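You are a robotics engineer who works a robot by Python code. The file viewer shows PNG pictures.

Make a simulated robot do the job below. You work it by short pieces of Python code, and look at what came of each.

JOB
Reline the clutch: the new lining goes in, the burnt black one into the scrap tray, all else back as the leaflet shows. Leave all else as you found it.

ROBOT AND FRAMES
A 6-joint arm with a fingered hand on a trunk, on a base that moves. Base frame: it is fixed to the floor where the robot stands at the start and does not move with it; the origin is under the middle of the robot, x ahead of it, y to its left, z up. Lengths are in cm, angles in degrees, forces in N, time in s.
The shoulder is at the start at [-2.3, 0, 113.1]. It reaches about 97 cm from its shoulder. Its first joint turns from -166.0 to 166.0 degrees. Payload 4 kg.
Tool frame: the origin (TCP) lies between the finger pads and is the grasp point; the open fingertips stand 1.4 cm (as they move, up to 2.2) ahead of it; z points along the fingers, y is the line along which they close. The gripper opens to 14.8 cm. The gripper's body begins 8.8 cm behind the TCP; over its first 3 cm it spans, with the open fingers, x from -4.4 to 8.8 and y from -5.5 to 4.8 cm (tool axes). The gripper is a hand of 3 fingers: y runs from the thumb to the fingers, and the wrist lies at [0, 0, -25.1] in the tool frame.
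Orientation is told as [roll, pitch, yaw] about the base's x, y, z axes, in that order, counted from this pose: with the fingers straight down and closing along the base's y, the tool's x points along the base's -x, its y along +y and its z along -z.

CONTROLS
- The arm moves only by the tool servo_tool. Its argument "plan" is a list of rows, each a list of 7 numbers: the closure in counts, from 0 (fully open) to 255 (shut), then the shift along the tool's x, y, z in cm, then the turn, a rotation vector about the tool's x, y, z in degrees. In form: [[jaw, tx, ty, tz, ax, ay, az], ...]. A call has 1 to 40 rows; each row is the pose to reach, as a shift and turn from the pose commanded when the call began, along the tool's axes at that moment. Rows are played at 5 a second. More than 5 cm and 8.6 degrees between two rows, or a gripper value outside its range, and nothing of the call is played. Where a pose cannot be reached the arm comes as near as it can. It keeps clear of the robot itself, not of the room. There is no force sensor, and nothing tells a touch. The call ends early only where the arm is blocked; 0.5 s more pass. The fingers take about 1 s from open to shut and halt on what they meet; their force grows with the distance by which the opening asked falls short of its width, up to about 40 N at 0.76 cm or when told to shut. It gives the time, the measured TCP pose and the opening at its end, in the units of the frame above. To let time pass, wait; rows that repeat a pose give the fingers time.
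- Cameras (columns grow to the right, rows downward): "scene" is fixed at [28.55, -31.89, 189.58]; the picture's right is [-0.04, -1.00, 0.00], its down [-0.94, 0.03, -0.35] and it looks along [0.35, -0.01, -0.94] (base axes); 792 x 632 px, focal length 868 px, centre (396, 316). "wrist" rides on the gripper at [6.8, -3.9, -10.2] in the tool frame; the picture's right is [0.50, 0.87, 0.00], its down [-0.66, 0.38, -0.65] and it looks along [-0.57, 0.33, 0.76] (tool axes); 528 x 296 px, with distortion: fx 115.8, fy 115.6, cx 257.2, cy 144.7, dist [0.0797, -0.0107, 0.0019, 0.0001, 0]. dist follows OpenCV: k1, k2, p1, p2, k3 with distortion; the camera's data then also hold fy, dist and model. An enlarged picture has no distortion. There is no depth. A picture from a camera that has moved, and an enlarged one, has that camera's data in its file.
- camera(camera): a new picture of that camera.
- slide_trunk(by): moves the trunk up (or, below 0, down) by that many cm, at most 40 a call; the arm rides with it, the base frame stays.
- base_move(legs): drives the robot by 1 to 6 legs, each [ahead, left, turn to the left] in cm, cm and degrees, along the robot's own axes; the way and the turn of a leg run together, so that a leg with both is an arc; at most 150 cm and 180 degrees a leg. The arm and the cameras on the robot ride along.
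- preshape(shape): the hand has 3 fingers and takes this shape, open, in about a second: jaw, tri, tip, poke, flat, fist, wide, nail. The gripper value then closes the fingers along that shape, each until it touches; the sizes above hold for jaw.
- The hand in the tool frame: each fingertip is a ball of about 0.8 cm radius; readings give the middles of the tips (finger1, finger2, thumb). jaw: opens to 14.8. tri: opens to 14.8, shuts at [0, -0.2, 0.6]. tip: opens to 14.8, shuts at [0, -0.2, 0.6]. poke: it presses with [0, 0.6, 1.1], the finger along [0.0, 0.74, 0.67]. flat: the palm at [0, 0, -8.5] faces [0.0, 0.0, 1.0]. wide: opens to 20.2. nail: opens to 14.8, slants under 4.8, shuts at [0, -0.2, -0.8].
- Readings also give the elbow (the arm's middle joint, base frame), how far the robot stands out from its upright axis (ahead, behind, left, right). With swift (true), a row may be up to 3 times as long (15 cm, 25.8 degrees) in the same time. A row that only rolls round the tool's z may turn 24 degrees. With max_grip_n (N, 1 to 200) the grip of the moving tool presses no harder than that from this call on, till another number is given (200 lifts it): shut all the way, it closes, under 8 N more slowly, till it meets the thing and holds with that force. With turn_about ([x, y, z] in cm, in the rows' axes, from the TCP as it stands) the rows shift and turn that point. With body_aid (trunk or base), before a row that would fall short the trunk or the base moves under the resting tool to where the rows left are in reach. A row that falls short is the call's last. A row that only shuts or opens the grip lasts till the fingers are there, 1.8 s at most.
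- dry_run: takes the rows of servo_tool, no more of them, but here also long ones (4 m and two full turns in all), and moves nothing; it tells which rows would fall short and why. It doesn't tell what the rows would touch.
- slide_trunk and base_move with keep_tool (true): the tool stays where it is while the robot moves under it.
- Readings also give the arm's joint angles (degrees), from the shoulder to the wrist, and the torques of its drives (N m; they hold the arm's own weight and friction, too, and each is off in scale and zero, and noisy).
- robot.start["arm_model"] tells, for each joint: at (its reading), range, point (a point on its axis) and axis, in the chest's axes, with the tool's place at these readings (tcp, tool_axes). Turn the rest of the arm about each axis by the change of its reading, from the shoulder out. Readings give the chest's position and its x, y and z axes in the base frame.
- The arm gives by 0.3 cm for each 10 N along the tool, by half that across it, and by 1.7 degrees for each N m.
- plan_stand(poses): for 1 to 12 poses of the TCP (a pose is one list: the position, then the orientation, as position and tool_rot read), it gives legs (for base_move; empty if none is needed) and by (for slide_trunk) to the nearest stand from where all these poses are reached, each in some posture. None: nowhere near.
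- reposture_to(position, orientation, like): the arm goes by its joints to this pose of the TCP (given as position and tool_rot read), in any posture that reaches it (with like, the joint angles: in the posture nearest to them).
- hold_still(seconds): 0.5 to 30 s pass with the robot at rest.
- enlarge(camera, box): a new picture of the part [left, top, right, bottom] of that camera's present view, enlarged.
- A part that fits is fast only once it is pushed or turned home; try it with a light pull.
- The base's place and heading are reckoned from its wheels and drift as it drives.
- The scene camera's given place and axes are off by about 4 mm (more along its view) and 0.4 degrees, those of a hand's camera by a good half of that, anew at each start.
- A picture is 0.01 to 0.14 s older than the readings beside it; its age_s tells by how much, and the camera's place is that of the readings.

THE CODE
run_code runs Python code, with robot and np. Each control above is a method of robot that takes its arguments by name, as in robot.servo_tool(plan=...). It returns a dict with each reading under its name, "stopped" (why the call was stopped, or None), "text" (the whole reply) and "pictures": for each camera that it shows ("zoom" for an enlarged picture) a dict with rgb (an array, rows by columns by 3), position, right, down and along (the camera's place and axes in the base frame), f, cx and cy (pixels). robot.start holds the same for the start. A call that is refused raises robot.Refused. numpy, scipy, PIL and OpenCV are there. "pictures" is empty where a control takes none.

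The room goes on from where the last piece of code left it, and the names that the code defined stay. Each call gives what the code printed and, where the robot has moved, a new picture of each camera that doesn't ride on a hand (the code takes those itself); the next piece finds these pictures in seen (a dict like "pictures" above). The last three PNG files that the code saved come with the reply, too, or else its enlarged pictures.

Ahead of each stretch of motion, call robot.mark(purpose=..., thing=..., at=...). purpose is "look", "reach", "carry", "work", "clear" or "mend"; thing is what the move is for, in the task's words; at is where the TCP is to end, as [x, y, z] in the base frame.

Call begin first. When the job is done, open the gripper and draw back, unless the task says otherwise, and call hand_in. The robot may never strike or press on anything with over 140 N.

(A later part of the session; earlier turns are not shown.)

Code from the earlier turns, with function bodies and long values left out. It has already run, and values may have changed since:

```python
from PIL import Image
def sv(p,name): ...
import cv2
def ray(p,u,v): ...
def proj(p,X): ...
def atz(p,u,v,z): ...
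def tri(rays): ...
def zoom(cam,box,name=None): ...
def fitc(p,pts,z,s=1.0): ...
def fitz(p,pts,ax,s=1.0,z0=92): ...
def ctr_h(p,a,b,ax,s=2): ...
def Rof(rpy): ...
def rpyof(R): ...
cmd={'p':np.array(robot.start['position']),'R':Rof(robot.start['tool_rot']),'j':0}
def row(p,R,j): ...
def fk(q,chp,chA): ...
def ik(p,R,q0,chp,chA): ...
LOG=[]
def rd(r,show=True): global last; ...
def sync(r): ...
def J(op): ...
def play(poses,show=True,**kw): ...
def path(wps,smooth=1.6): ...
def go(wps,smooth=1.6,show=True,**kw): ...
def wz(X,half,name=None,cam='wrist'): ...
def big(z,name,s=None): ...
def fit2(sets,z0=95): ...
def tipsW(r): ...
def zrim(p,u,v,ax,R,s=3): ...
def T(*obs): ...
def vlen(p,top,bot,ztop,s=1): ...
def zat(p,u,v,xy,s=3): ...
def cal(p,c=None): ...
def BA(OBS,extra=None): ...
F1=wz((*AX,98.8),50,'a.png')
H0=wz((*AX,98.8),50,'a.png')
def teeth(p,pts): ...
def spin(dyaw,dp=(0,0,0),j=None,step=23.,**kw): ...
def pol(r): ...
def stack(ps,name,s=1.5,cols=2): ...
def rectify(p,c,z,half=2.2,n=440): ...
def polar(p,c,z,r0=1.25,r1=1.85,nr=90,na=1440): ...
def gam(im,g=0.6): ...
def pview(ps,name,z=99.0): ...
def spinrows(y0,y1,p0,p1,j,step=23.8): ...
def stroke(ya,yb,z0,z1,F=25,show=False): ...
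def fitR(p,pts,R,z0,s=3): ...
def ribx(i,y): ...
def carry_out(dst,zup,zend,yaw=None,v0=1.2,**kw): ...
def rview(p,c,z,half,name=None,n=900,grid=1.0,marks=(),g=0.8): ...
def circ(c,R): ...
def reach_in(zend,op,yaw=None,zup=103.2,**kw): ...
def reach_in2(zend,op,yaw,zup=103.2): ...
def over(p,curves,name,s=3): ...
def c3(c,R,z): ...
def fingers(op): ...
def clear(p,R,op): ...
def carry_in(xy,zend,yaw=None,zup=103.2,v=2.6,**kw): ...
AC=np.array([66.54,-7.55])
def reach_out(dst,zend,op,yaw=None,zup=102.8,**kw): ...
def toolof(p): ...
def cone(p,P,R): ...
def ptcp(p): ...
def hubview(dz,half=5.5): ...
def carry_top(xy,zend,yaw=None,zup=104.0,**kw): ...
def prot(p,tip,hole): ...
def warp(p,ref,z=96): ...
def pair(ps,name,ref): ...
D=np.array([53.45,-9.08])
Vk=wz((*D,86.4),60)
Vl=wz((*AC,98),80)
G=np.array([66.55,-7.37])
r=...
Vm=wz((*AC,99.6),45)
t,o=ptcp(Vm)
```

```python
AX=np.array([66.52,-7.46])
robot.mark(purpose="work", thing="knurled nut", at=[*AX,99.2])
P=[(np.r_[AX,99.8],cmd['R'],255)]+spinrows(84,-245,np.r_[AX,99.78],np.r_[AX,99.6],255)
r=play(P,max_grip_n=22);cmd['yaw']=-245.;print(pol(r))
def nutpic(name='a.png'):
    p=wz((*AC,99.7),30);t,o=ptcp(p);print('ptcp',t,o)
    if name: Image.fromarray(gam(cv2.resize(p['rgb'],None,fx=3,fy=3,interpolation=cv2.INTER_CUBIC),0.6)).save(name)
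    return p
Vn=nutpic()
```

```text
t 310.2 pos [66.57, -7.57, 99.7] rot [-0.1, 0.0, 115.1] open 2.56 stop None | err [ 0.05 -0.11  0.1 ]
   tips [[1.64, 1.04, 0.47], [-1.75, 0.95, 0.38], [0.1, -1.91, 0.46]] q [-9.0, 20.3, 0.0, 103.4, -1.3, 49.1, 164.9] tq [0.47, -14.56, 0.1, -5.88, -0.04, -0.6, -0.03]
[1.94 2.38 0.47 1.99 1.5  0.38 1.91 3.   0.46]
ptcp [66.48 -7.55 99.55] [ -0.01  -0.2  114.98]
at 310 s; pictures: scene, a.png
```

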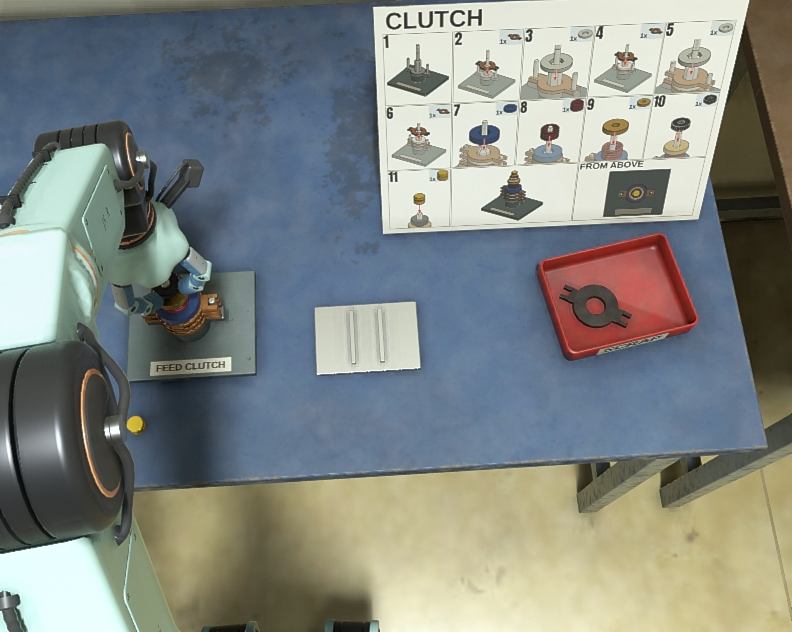

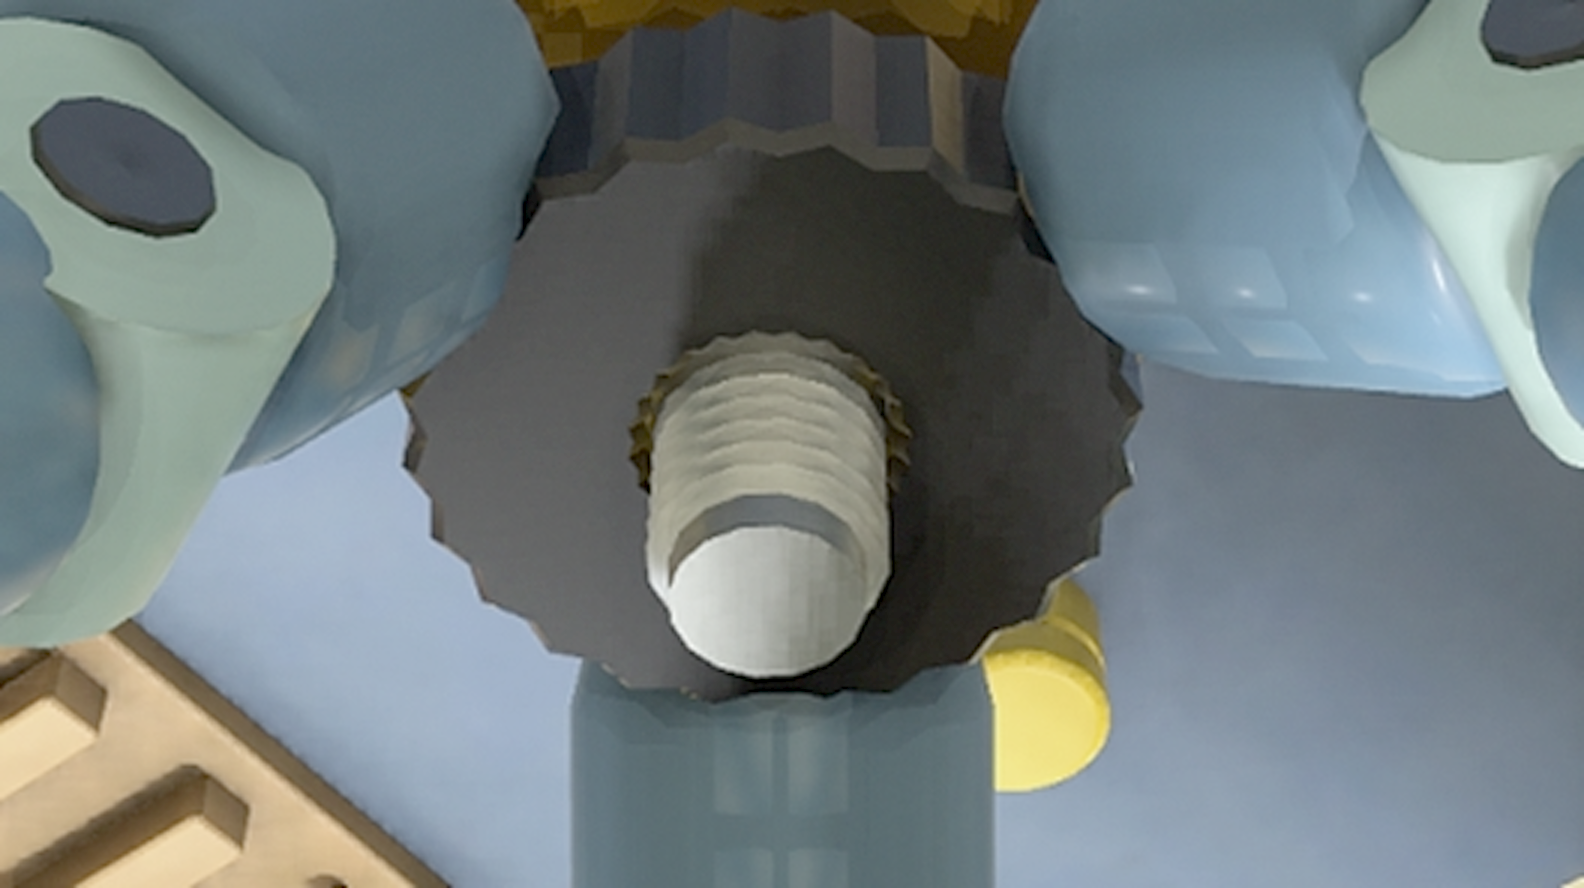

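```python
print(prot(Vm,(775,553),(775,466))[1],prot(Vn,(770,602),(771,443))[1],'target',prot(H0,(803,607),(803,468))[1])
r=stroke(84,-245,99.68,99.5,22)
r=stroke(84,-245,99.54,99.36,22)
Vo=nutpic()
```

```text
99.63110817412107 99.46713594143144 target 99.05155155481911
t 318.8 err [ 0.03  0.   -0.2 ] z 99.3 pol [2.04 0.34 0.36 1.99 1.5  0.38 1.97 1.16 0.5 ] tq [0.44, -17.76, 0.41, -6.44, 0.08, -0.02, -0.03] q7 165.1
t 327.5 err [ 0.02  0.26 -0.01] z 99.35 pol [2.05 0.44 0.47 1.94 4.36 0.5  1.92 0.   0.49] tq [1.97, -17.25, 0.24, -5.7, -0.37, 0.16, 0.02] q7 165.7
ptcp [66.61 -7.32 99.16] [  0.02  -0.17 114.63]
at 327 s; pictures: scene, a.png
```

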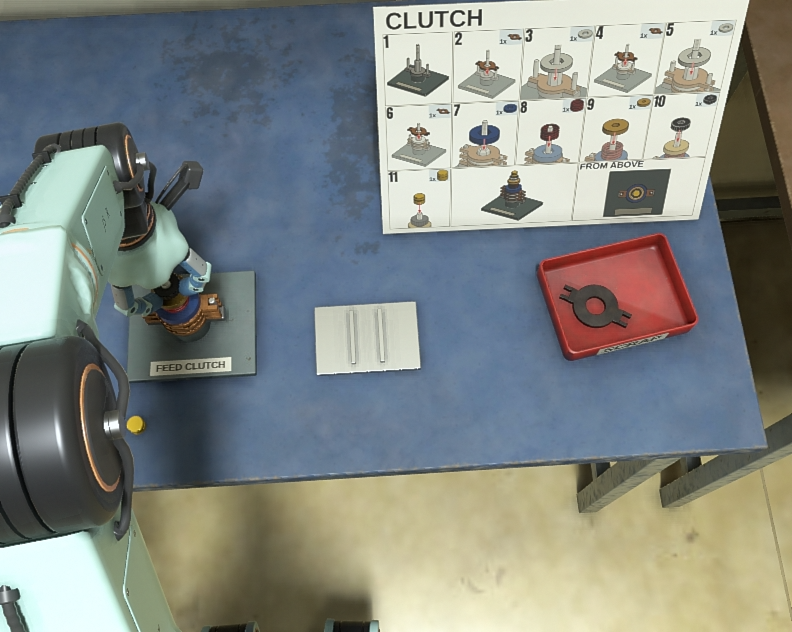

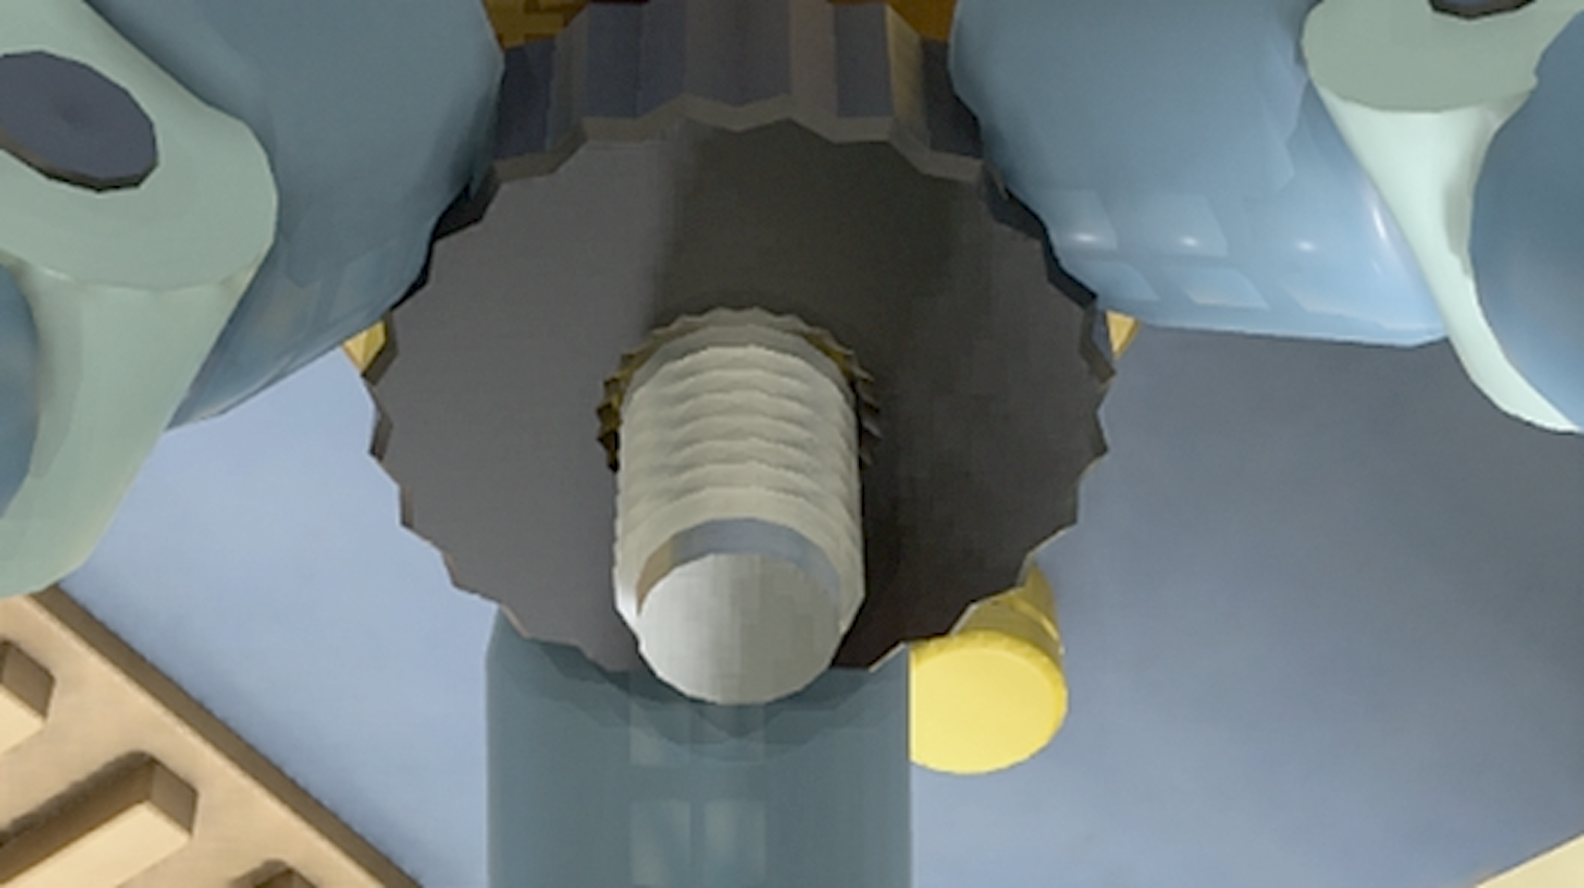

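```python
def side(p,name=None,n=700):
    # picture laid on the upright plane through the spindle axis, facing the camera
    q=cal(p);t,o=ptcp(p);d=t[:2]-np.array(q['position'][:2]);d/=np.linalg.norm(d);e=np.array([d[1],-d[0]])
    return q,t,d,e
ims=[]
for k in ['E1','F1','H0','H1','Vn','Vo']:
    p=globals()[k];t,o=ptcp(p);print(k,t,o,p['f'])
    q=cal(p);c=np.r_[t[:2],99.7];a=c-np.array(q['position']);a/=np.linalg.norm(a)
    rr=np.cross(a,[0,0,1.]);rr/=np.linalg.norm(rr);dn=np.cross(a,rr)
    ref=dict(rgb=np.zeros((640,520,3)),position=q['position'],right=rr,down=dn,along=a,f=2600.,cx=260,cy=320)
    im=np.ascontiguousarray(gam(warp(q,ref),0.6));cv2.putText(im,k,(5,25),0,0.9,(255,255,0),2);ims.append(im);globals()['ref_'+k]=ref
Image.fromarray(np.vstack([np.hstack(ims[:3]),np.hstack(ims[3:])])).save('a.png')
```

```text
E1 [ 66.56  -7.54 102.23] [ -0.04   0.04 -58.58] 618.9
F1 [66.63 -7.43 99.18] [  0.11  -0.13 -58.51] 613.9
H0 [66.49 -7.31 98.99] [ 0.22  0.29 85.5 ] 613.9
H1 [66.49 -7.31 98.99] [ 0.22  0.29 85.5 ] 288.1
Vn [66.48 -7.55 99.55] [ -0.01  -0.2  114.98] 1019.9
Vo [66.61 -7.32 99.16] [  0.02  -0.17 114.63] 1017.5
at 327 s; pictures: a.png
```

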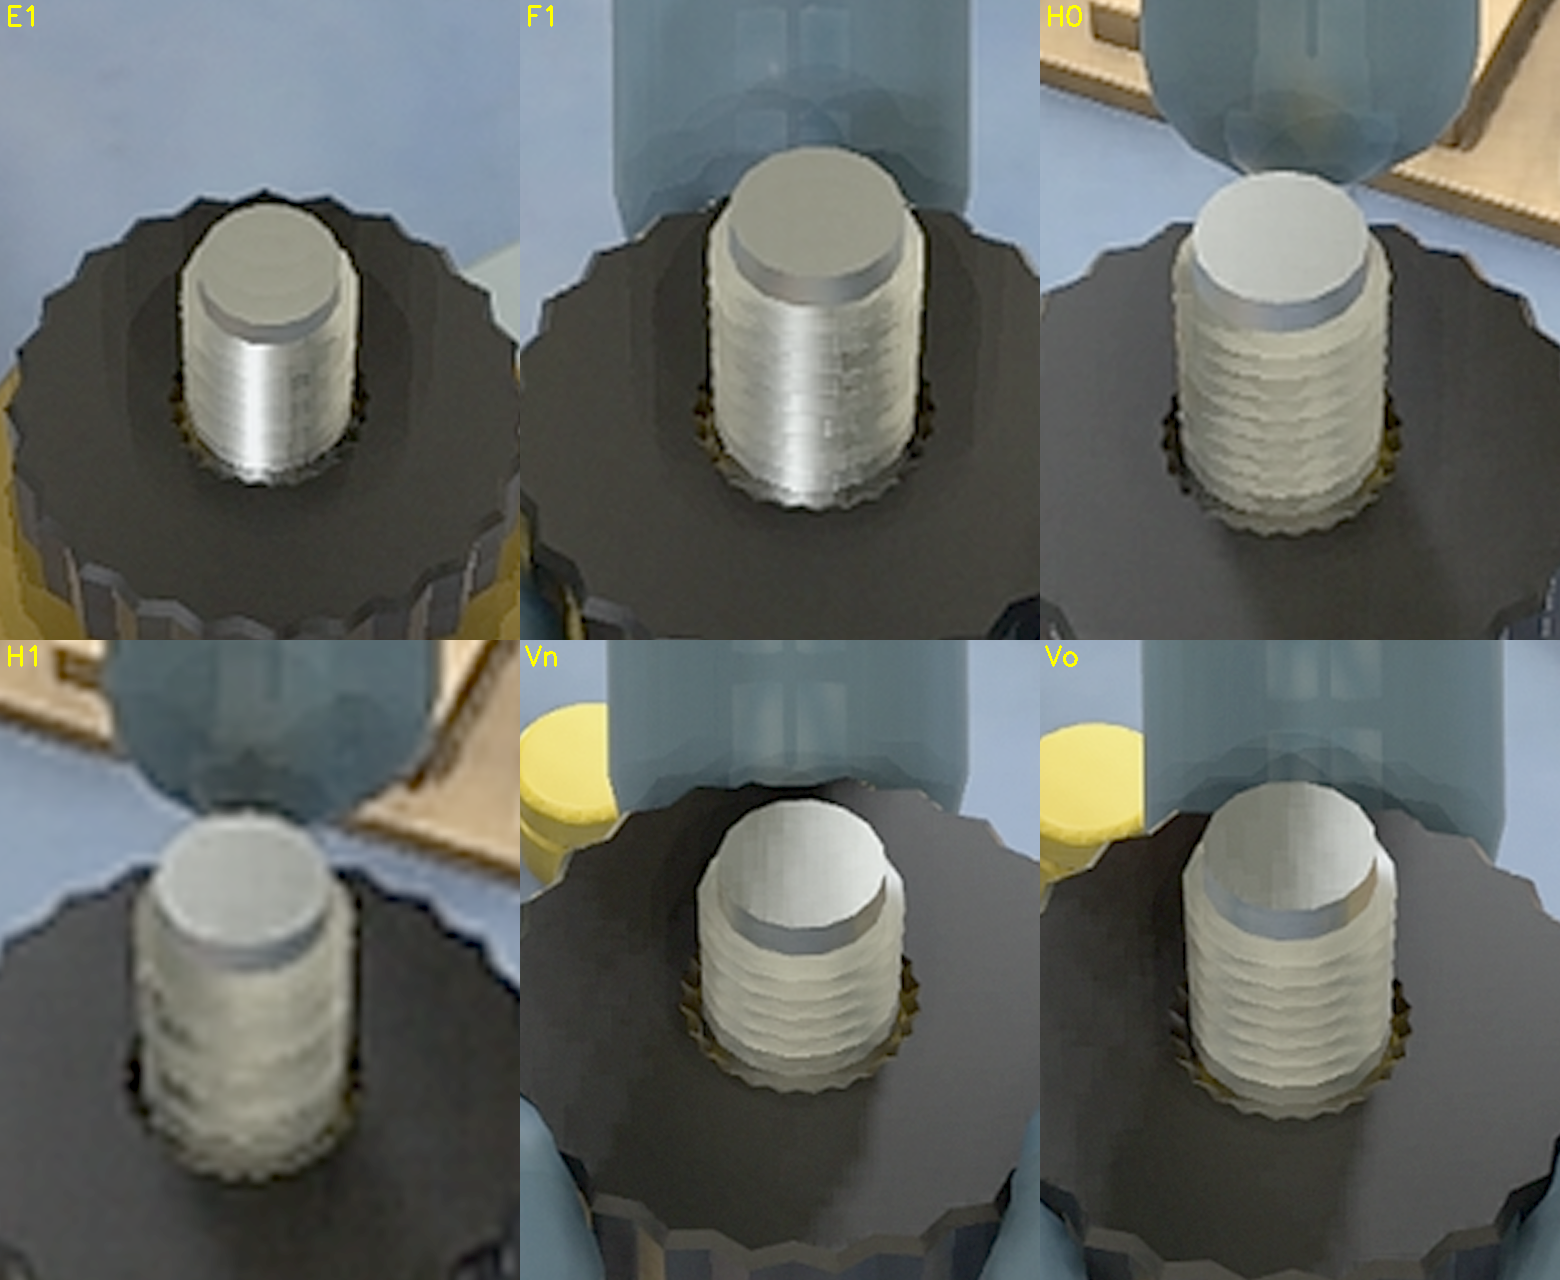

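```python
AX=np.array([66.54,-7.42])
r=stroke(84,-245,99.42,99.27,22)
Vp=nutpic(None)
def facing(p,label=''):
    t,o=ptcp(p);q=cal(p);c=np.r_[t[:2],99.7];a=c-np.array(q['position']);a/=np.linalg.norm(a)
    rr=np.cross(a,[0,0,1.]);rr/=np.linalg.norm(rr);dn=np.cross(a,rr)
    ref=dict(rgb=np.zeros((900,520,3)),position=q['position'],right=rr,down=dn,along=a,f=4400.,cx=260,cy=450)
    im=np.ascontiguousarray(gam(warp(q,ref),0.6));cv2.putText(im,label,(5,25),0,0.9,(255,255,0),2);return im
Image.fromarray(np.hstack([facing(F1,'F1'),facing(H0,'H0'),facing(Vp,'now')])).save('a.png')
```

```text
t 336.5 err [-0.11 -0.12 -0.06] z 99.21 pol [ 2.04  3.22  0.48  2.08 -3.23  0.47  1.92  0.    0.49] tq [-0.09, -18.11, 0.18, -7.46, 0.08, -0.11, -0.01] q7 165.3
ptcp [66.54 -7.43 98.93] [  0.06  -0.02 114.91]
at 337 s; pictures: scene, a.png
```

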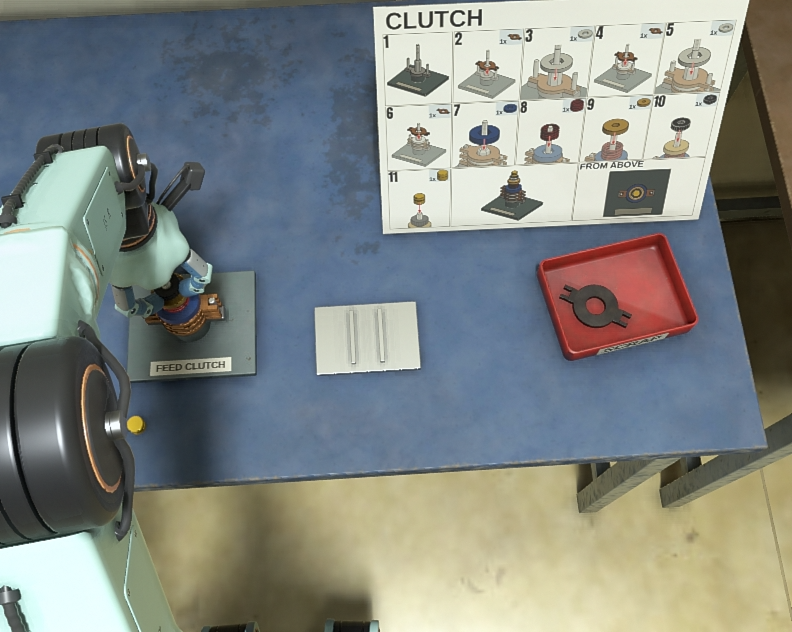

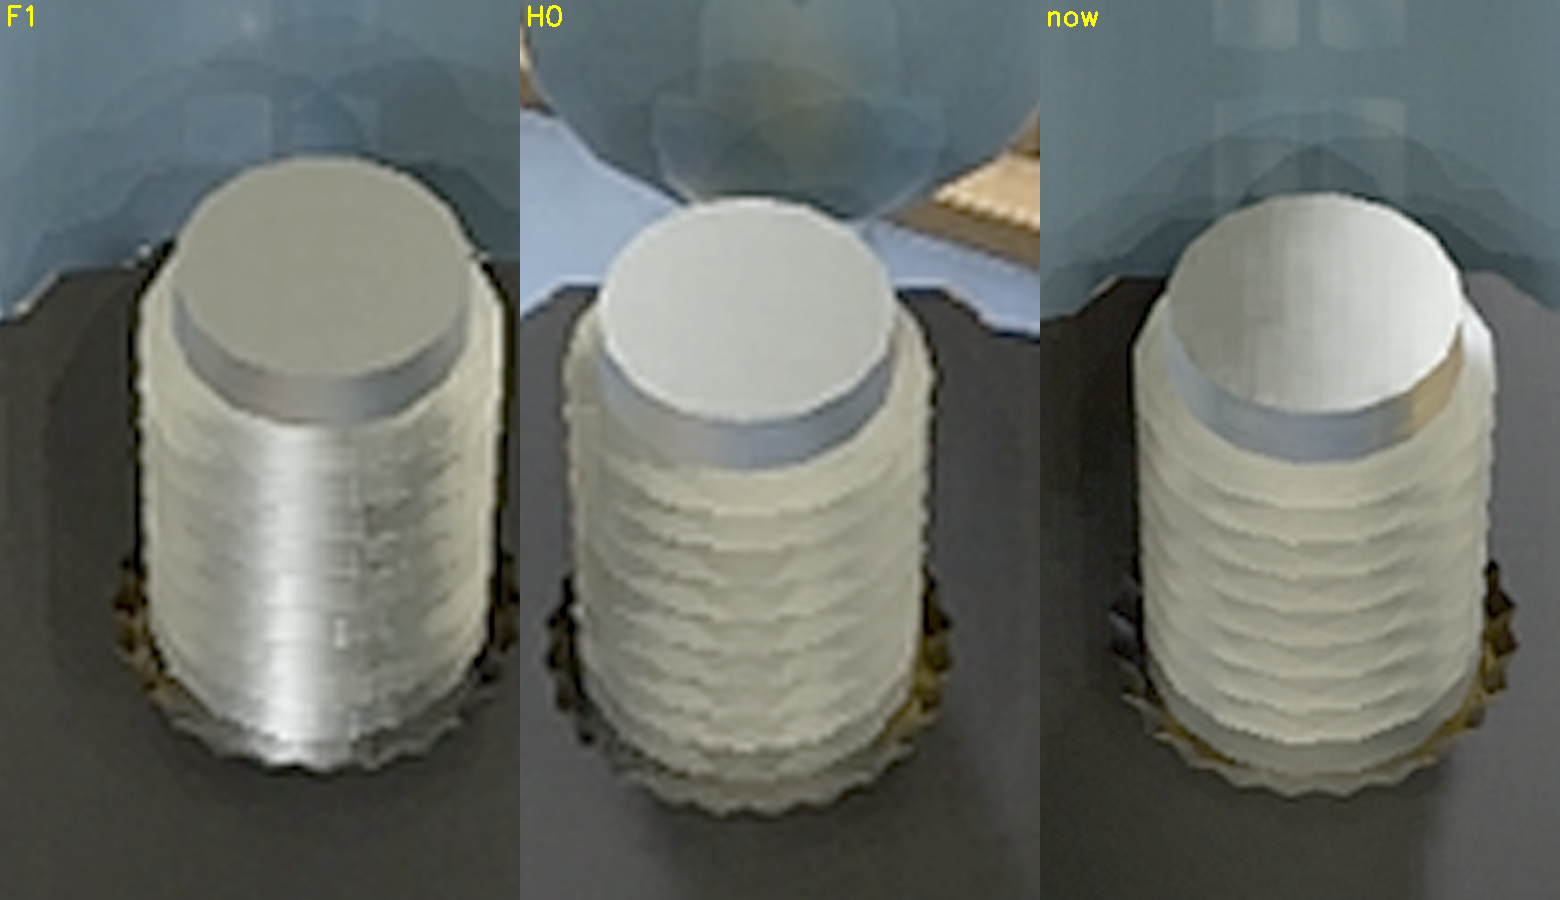

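```python
AX=np.array([66.53,-7.44])
r=stroke(20,-90,99.32,99.27,200)
steps=[]
def feel(dy,dz=0.0):
    r=spin(dy,dp=(0,0,dz),show=False);p=pol(r)
    pic=wz((*AC,99.0),40);steps.append((cmd['yaw'],r,pic))
    print('yaw',round(cmd['yaw'],1),'meas',r['tool_rot'][2],'lag',p[1],p[4],p[7],'r',p[0],p[3],p[6],'tq7',r['joint torques'][6],'tq2',r['joint torques'][1],'z',r['position'][2])
    return r,0.5*(p[1]+p[4])
p0=pol(r);lag0=0.5*(p0[1]+p0[4])
for i in range(10):
    r,lag=feel(-14,-0.006)
    if lag<-5.5 or r['joint torques'][6]>0.2: break
Image.fromarray(np.hstack([facing(F1,'F1'),facing(H0,'H0'),facing(steps[-1][2],'now')])).save('a.png');big(steps[-1][2],'b.png')
```

```text
t 342.8 err [-0.04 -0.17 -0.1 ] z 99.17 pol [ 2.03  0.24  0.54  1.75  7.53  0.37  1.8  -0.64  0.37] tq [-1.02, -18.27, 0.7, -9.02, 0.53, -1.08, -0.02] q7 10.2
yaw -104 meas -104.2 lag -5.302627662356173 -1.6075022462488846 -0.6365935759635022 r 2.058275977608445 1.8317205026968497 1.8001111076819676 tq7 0.06 tq2 -18.38 z 99.17
yaw -118 meas -118.0 lag -6.83582136180155 0.3762512488261791 -0.6365935759635022 r 2.186252501427957 1.7600568172647155 1.8001111076819676 tq7 0.08 tq2 -19.34 z 99.09
yaw -132 meas -132.1 lag -6.83582136180155 0.3762512488261791 -0.6365935759635022 r 2.186252501427957 1.7600568172647155 1.8001111076819676 tq7 0.05 tq2 -17.21 z 99.06
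yaw -146 meas -146.0 lag -5.556045219583467 0.3762512488261791 -0.6365935759635022 r 2.0541178155110775 1.7600568172647155 1.8001111076819676 tq7 0.0 tq2 -16.97 z 99.14
yaw -160 meas -159.8 lag -5.556045219583467 0.3762512488261791 -0.6365935759635022 r 2.0541178155110775 1.7600568172647155 1.8001111076819676 tq7 0.16 tq2 -17.44 z 99.12
yaw -174 meas -174.0 lag -5.556045219583467 0.3762512488261791 -0.6365935759635022 r 2.0541178155110775 1.7600568172647155 1.8001111076819676 tq7 0.2 tq2 -17.37 z 99.02
yaw -188 meas 171.9 lag -5.556045219583467 0.3762512488261791 -0.6365935759635022 r 2.0541178155110775 1.7600568172647155 1.8001111076819676 tq7 0.18 tq2 -18.2 z 99.04
yaw -202 meas 158.3 lag -4.525011821134996 -2.0705290350563246 -0.6365935759635022 r 2.1157031927943013 1.8645374761586317 1.8001111076819676 tq7 0.15 tq2 -18.77 z 99.13
yaw -216 meas 144.1 lag -4.525011821134996 -2.0705290350563246 -0.6365935759635022 r 2.1157031927943013 1.8645374761586317 1.8001111076819676 tq7 0.26 tq2 -17.99 z 99.13
at 349 s; pictures: scene, a.png, b.png
```

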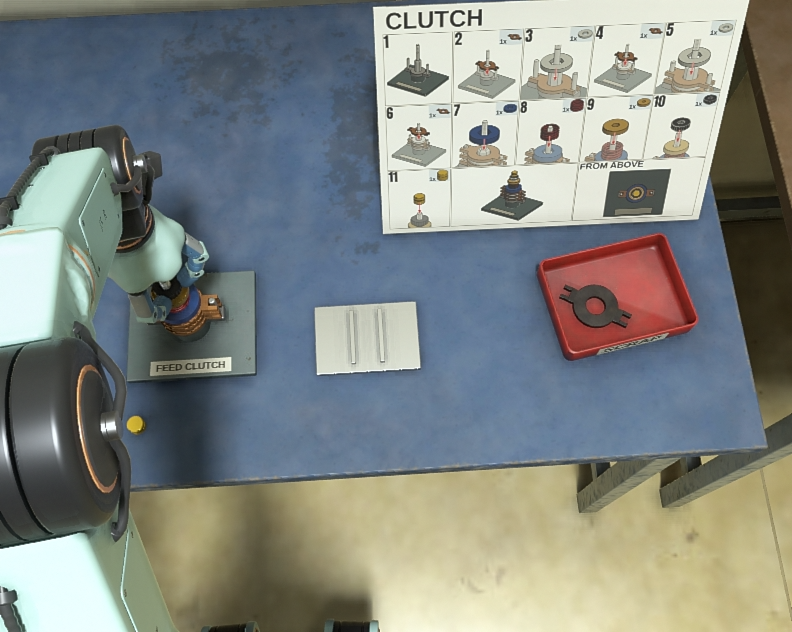

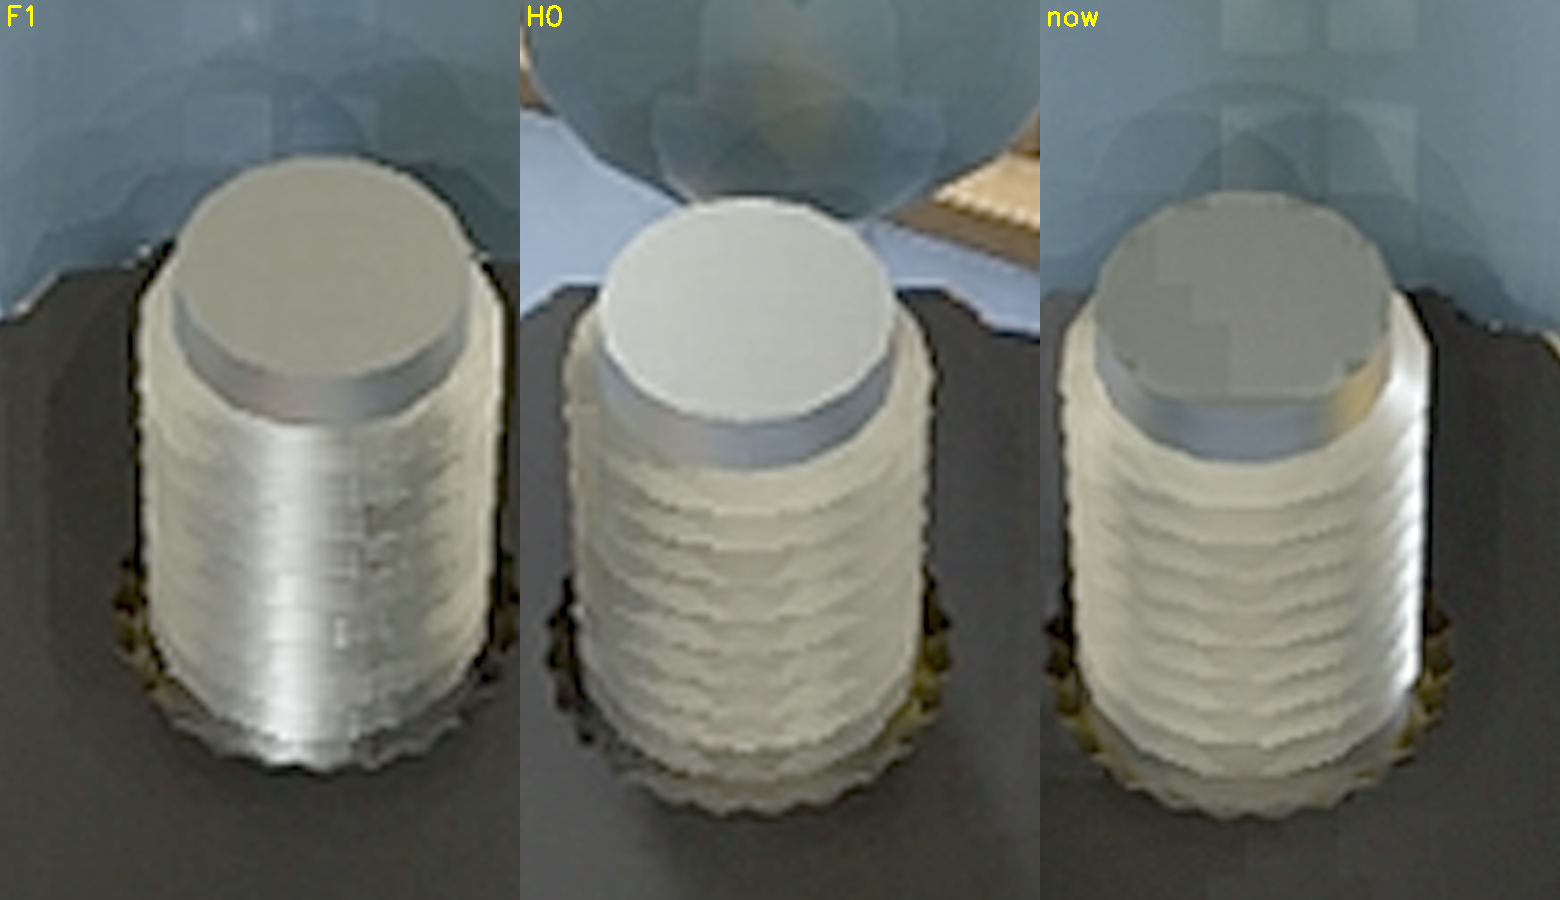

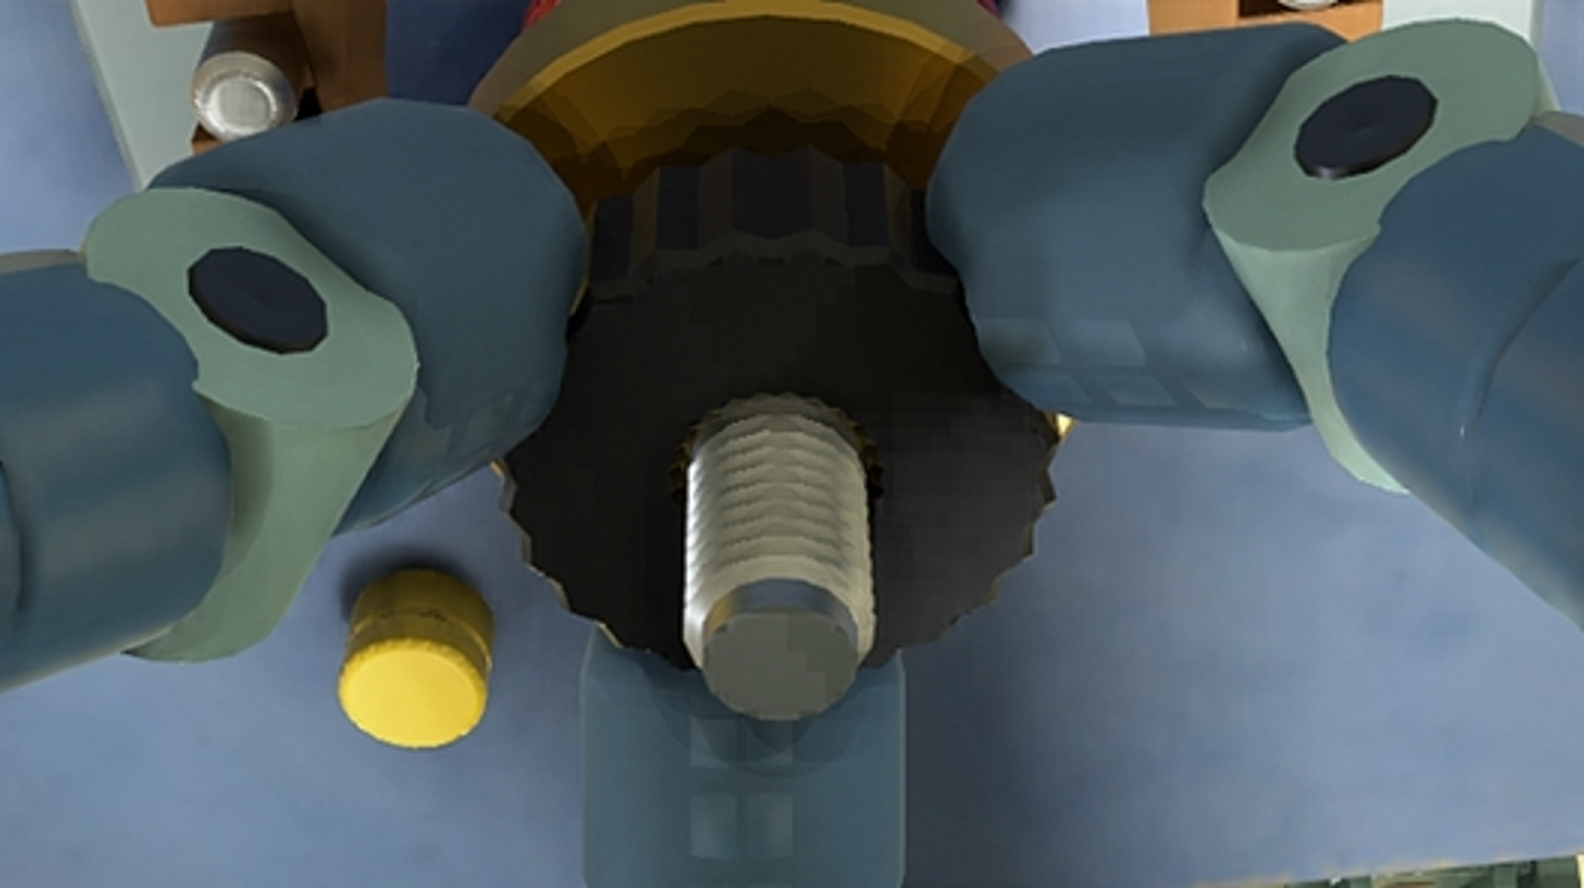

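```python
for i in range(4):
    r,lag=feel(-7,-0.003)
    if lag<-13 or r['joint torques'][6]>0.5: break
def kn(ps,name):
    ims=[]
    for p in ps:
        t,o=ptcp(p);q=cal(p)
        ims.append(gam(polar(p,t[:2],t[2]-0.02,1.3,2.1,70),0.5))
    im=np.vstack(ims)
    for a in range(0,360,15): im[:,a*4]=[255,0,0]
    return im
im=kn([s[2] for s in steps[-7:]],None);im=np.roll(im,400,axis=1)[:,:800]
Image.fromarray(im).resize((1600,im.shape[0]*2)).save('a.png');big(steps[-1][2],'b.png')
```

```text
yaw -223 meas 137.4 lag -4.525011821134996 -2.0705290350563246 -0.6365935759635022 r 2.1157031927943013 1.8645374761586317 1.8001111076819676 tq7 0.34 tq2 -17.3 z 99.12
yaw -230 meas 130.6 lag -4.525011821134996 -2.0705290350563246 -0.6365935759635022 r 2.1157031927943013 1.8645374761586317 1.8001111076819676 tq7 0.27 tq2 -15.95 z 99.08
yaw -237 meas 123.4 lag -4.525011821134996 -1.304123495590943 -0.6365935759635022 r 2.1157031927943013 1.73216627377397 1.8001111076819676 tq7 0.35 tq2 -18.1 z 99.09
yaw -244 meas 116.4 lag -4.525011821134996 1.2323506611562038 -0.6365935759635022 r 2.1157031927943013 1.7454225849346627 1.8001111076819676 tq7 0.33 tq2 -18.24 z 99.14
at 352 s; pictures: scene, a.png, b.png
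```

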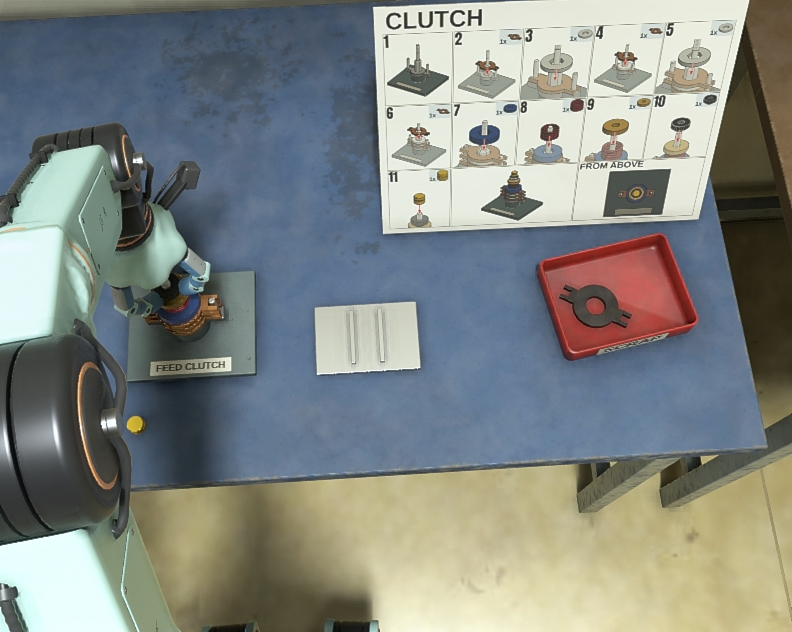

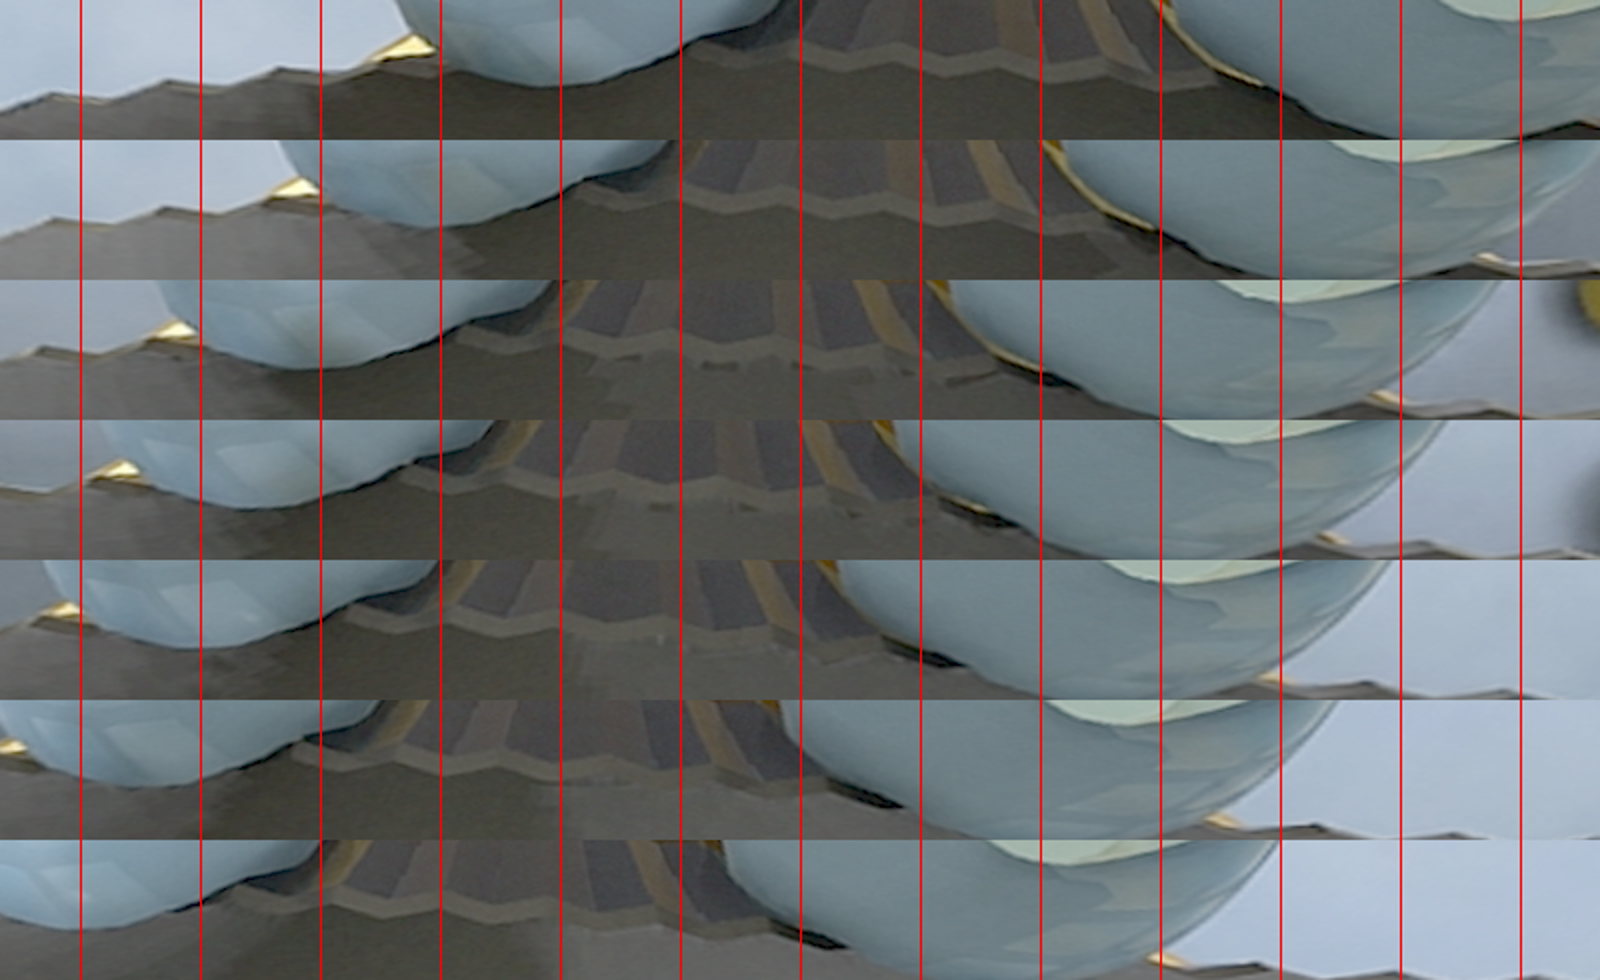

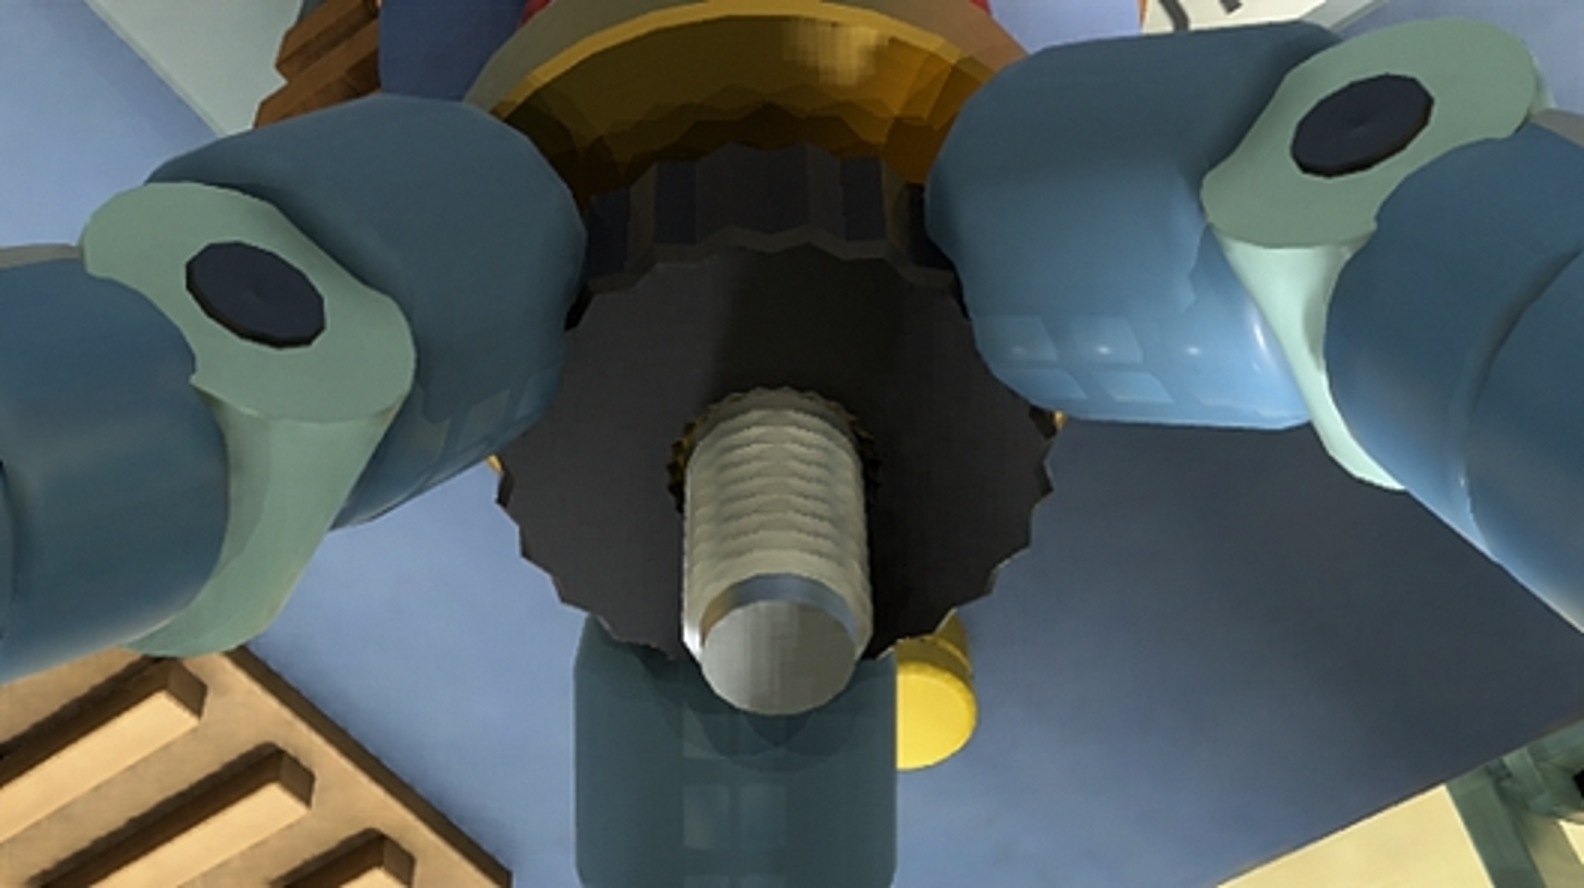

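```python
p=np.r_[AX,99.22];jo=J(4.3)
P=[(cmd['p'],cmd['R'],jo)]+spinrows(cmd['yaw'],-151,cmd['p'],p,jo)+[(p,Rof([0,0,-151]),255)]
r=play(P,show=False,max_grip_n=200);cmd['yaw']=-151.;print(pol(r),r['joint torques'])
steps=[(cmd['yaw'],r,wz((*AC,99.0),40))]
p0=pol(r);lag0=0.5*(p0[1]+p0[4])
for i in range(10):
    r,lag=feel(-8,-0.003)
    if lag<-13 or r['joint torques'][6]>0.48: break
im=kn([s[2] for s in steps],None);im=np.roll(im,300,axis=1)[:,:800]
Image.fromarray(im).resize((1600,im.shape[0]*2)).save('a.png');big(steps[-1][2],'b.png')
```

```text
[ 1.69  0.21  0.51  2.13 -5.26  0.32  1.96  1.46  0.46] [-0.01, -15.94, 0.0, -4.53, 0.24, 0.41, 0.04]
yaw -159.0 meas -159.4 lag -10.240529264786801 -31.871432384327164 -0.6437457141753953 r 1.0944404963267762 1.802942040111107 1.7801123560045304 tq7 -0.38 tq2 -16.29 z 99.04
at 356 s; pictures: scene, a.png, b.png
```

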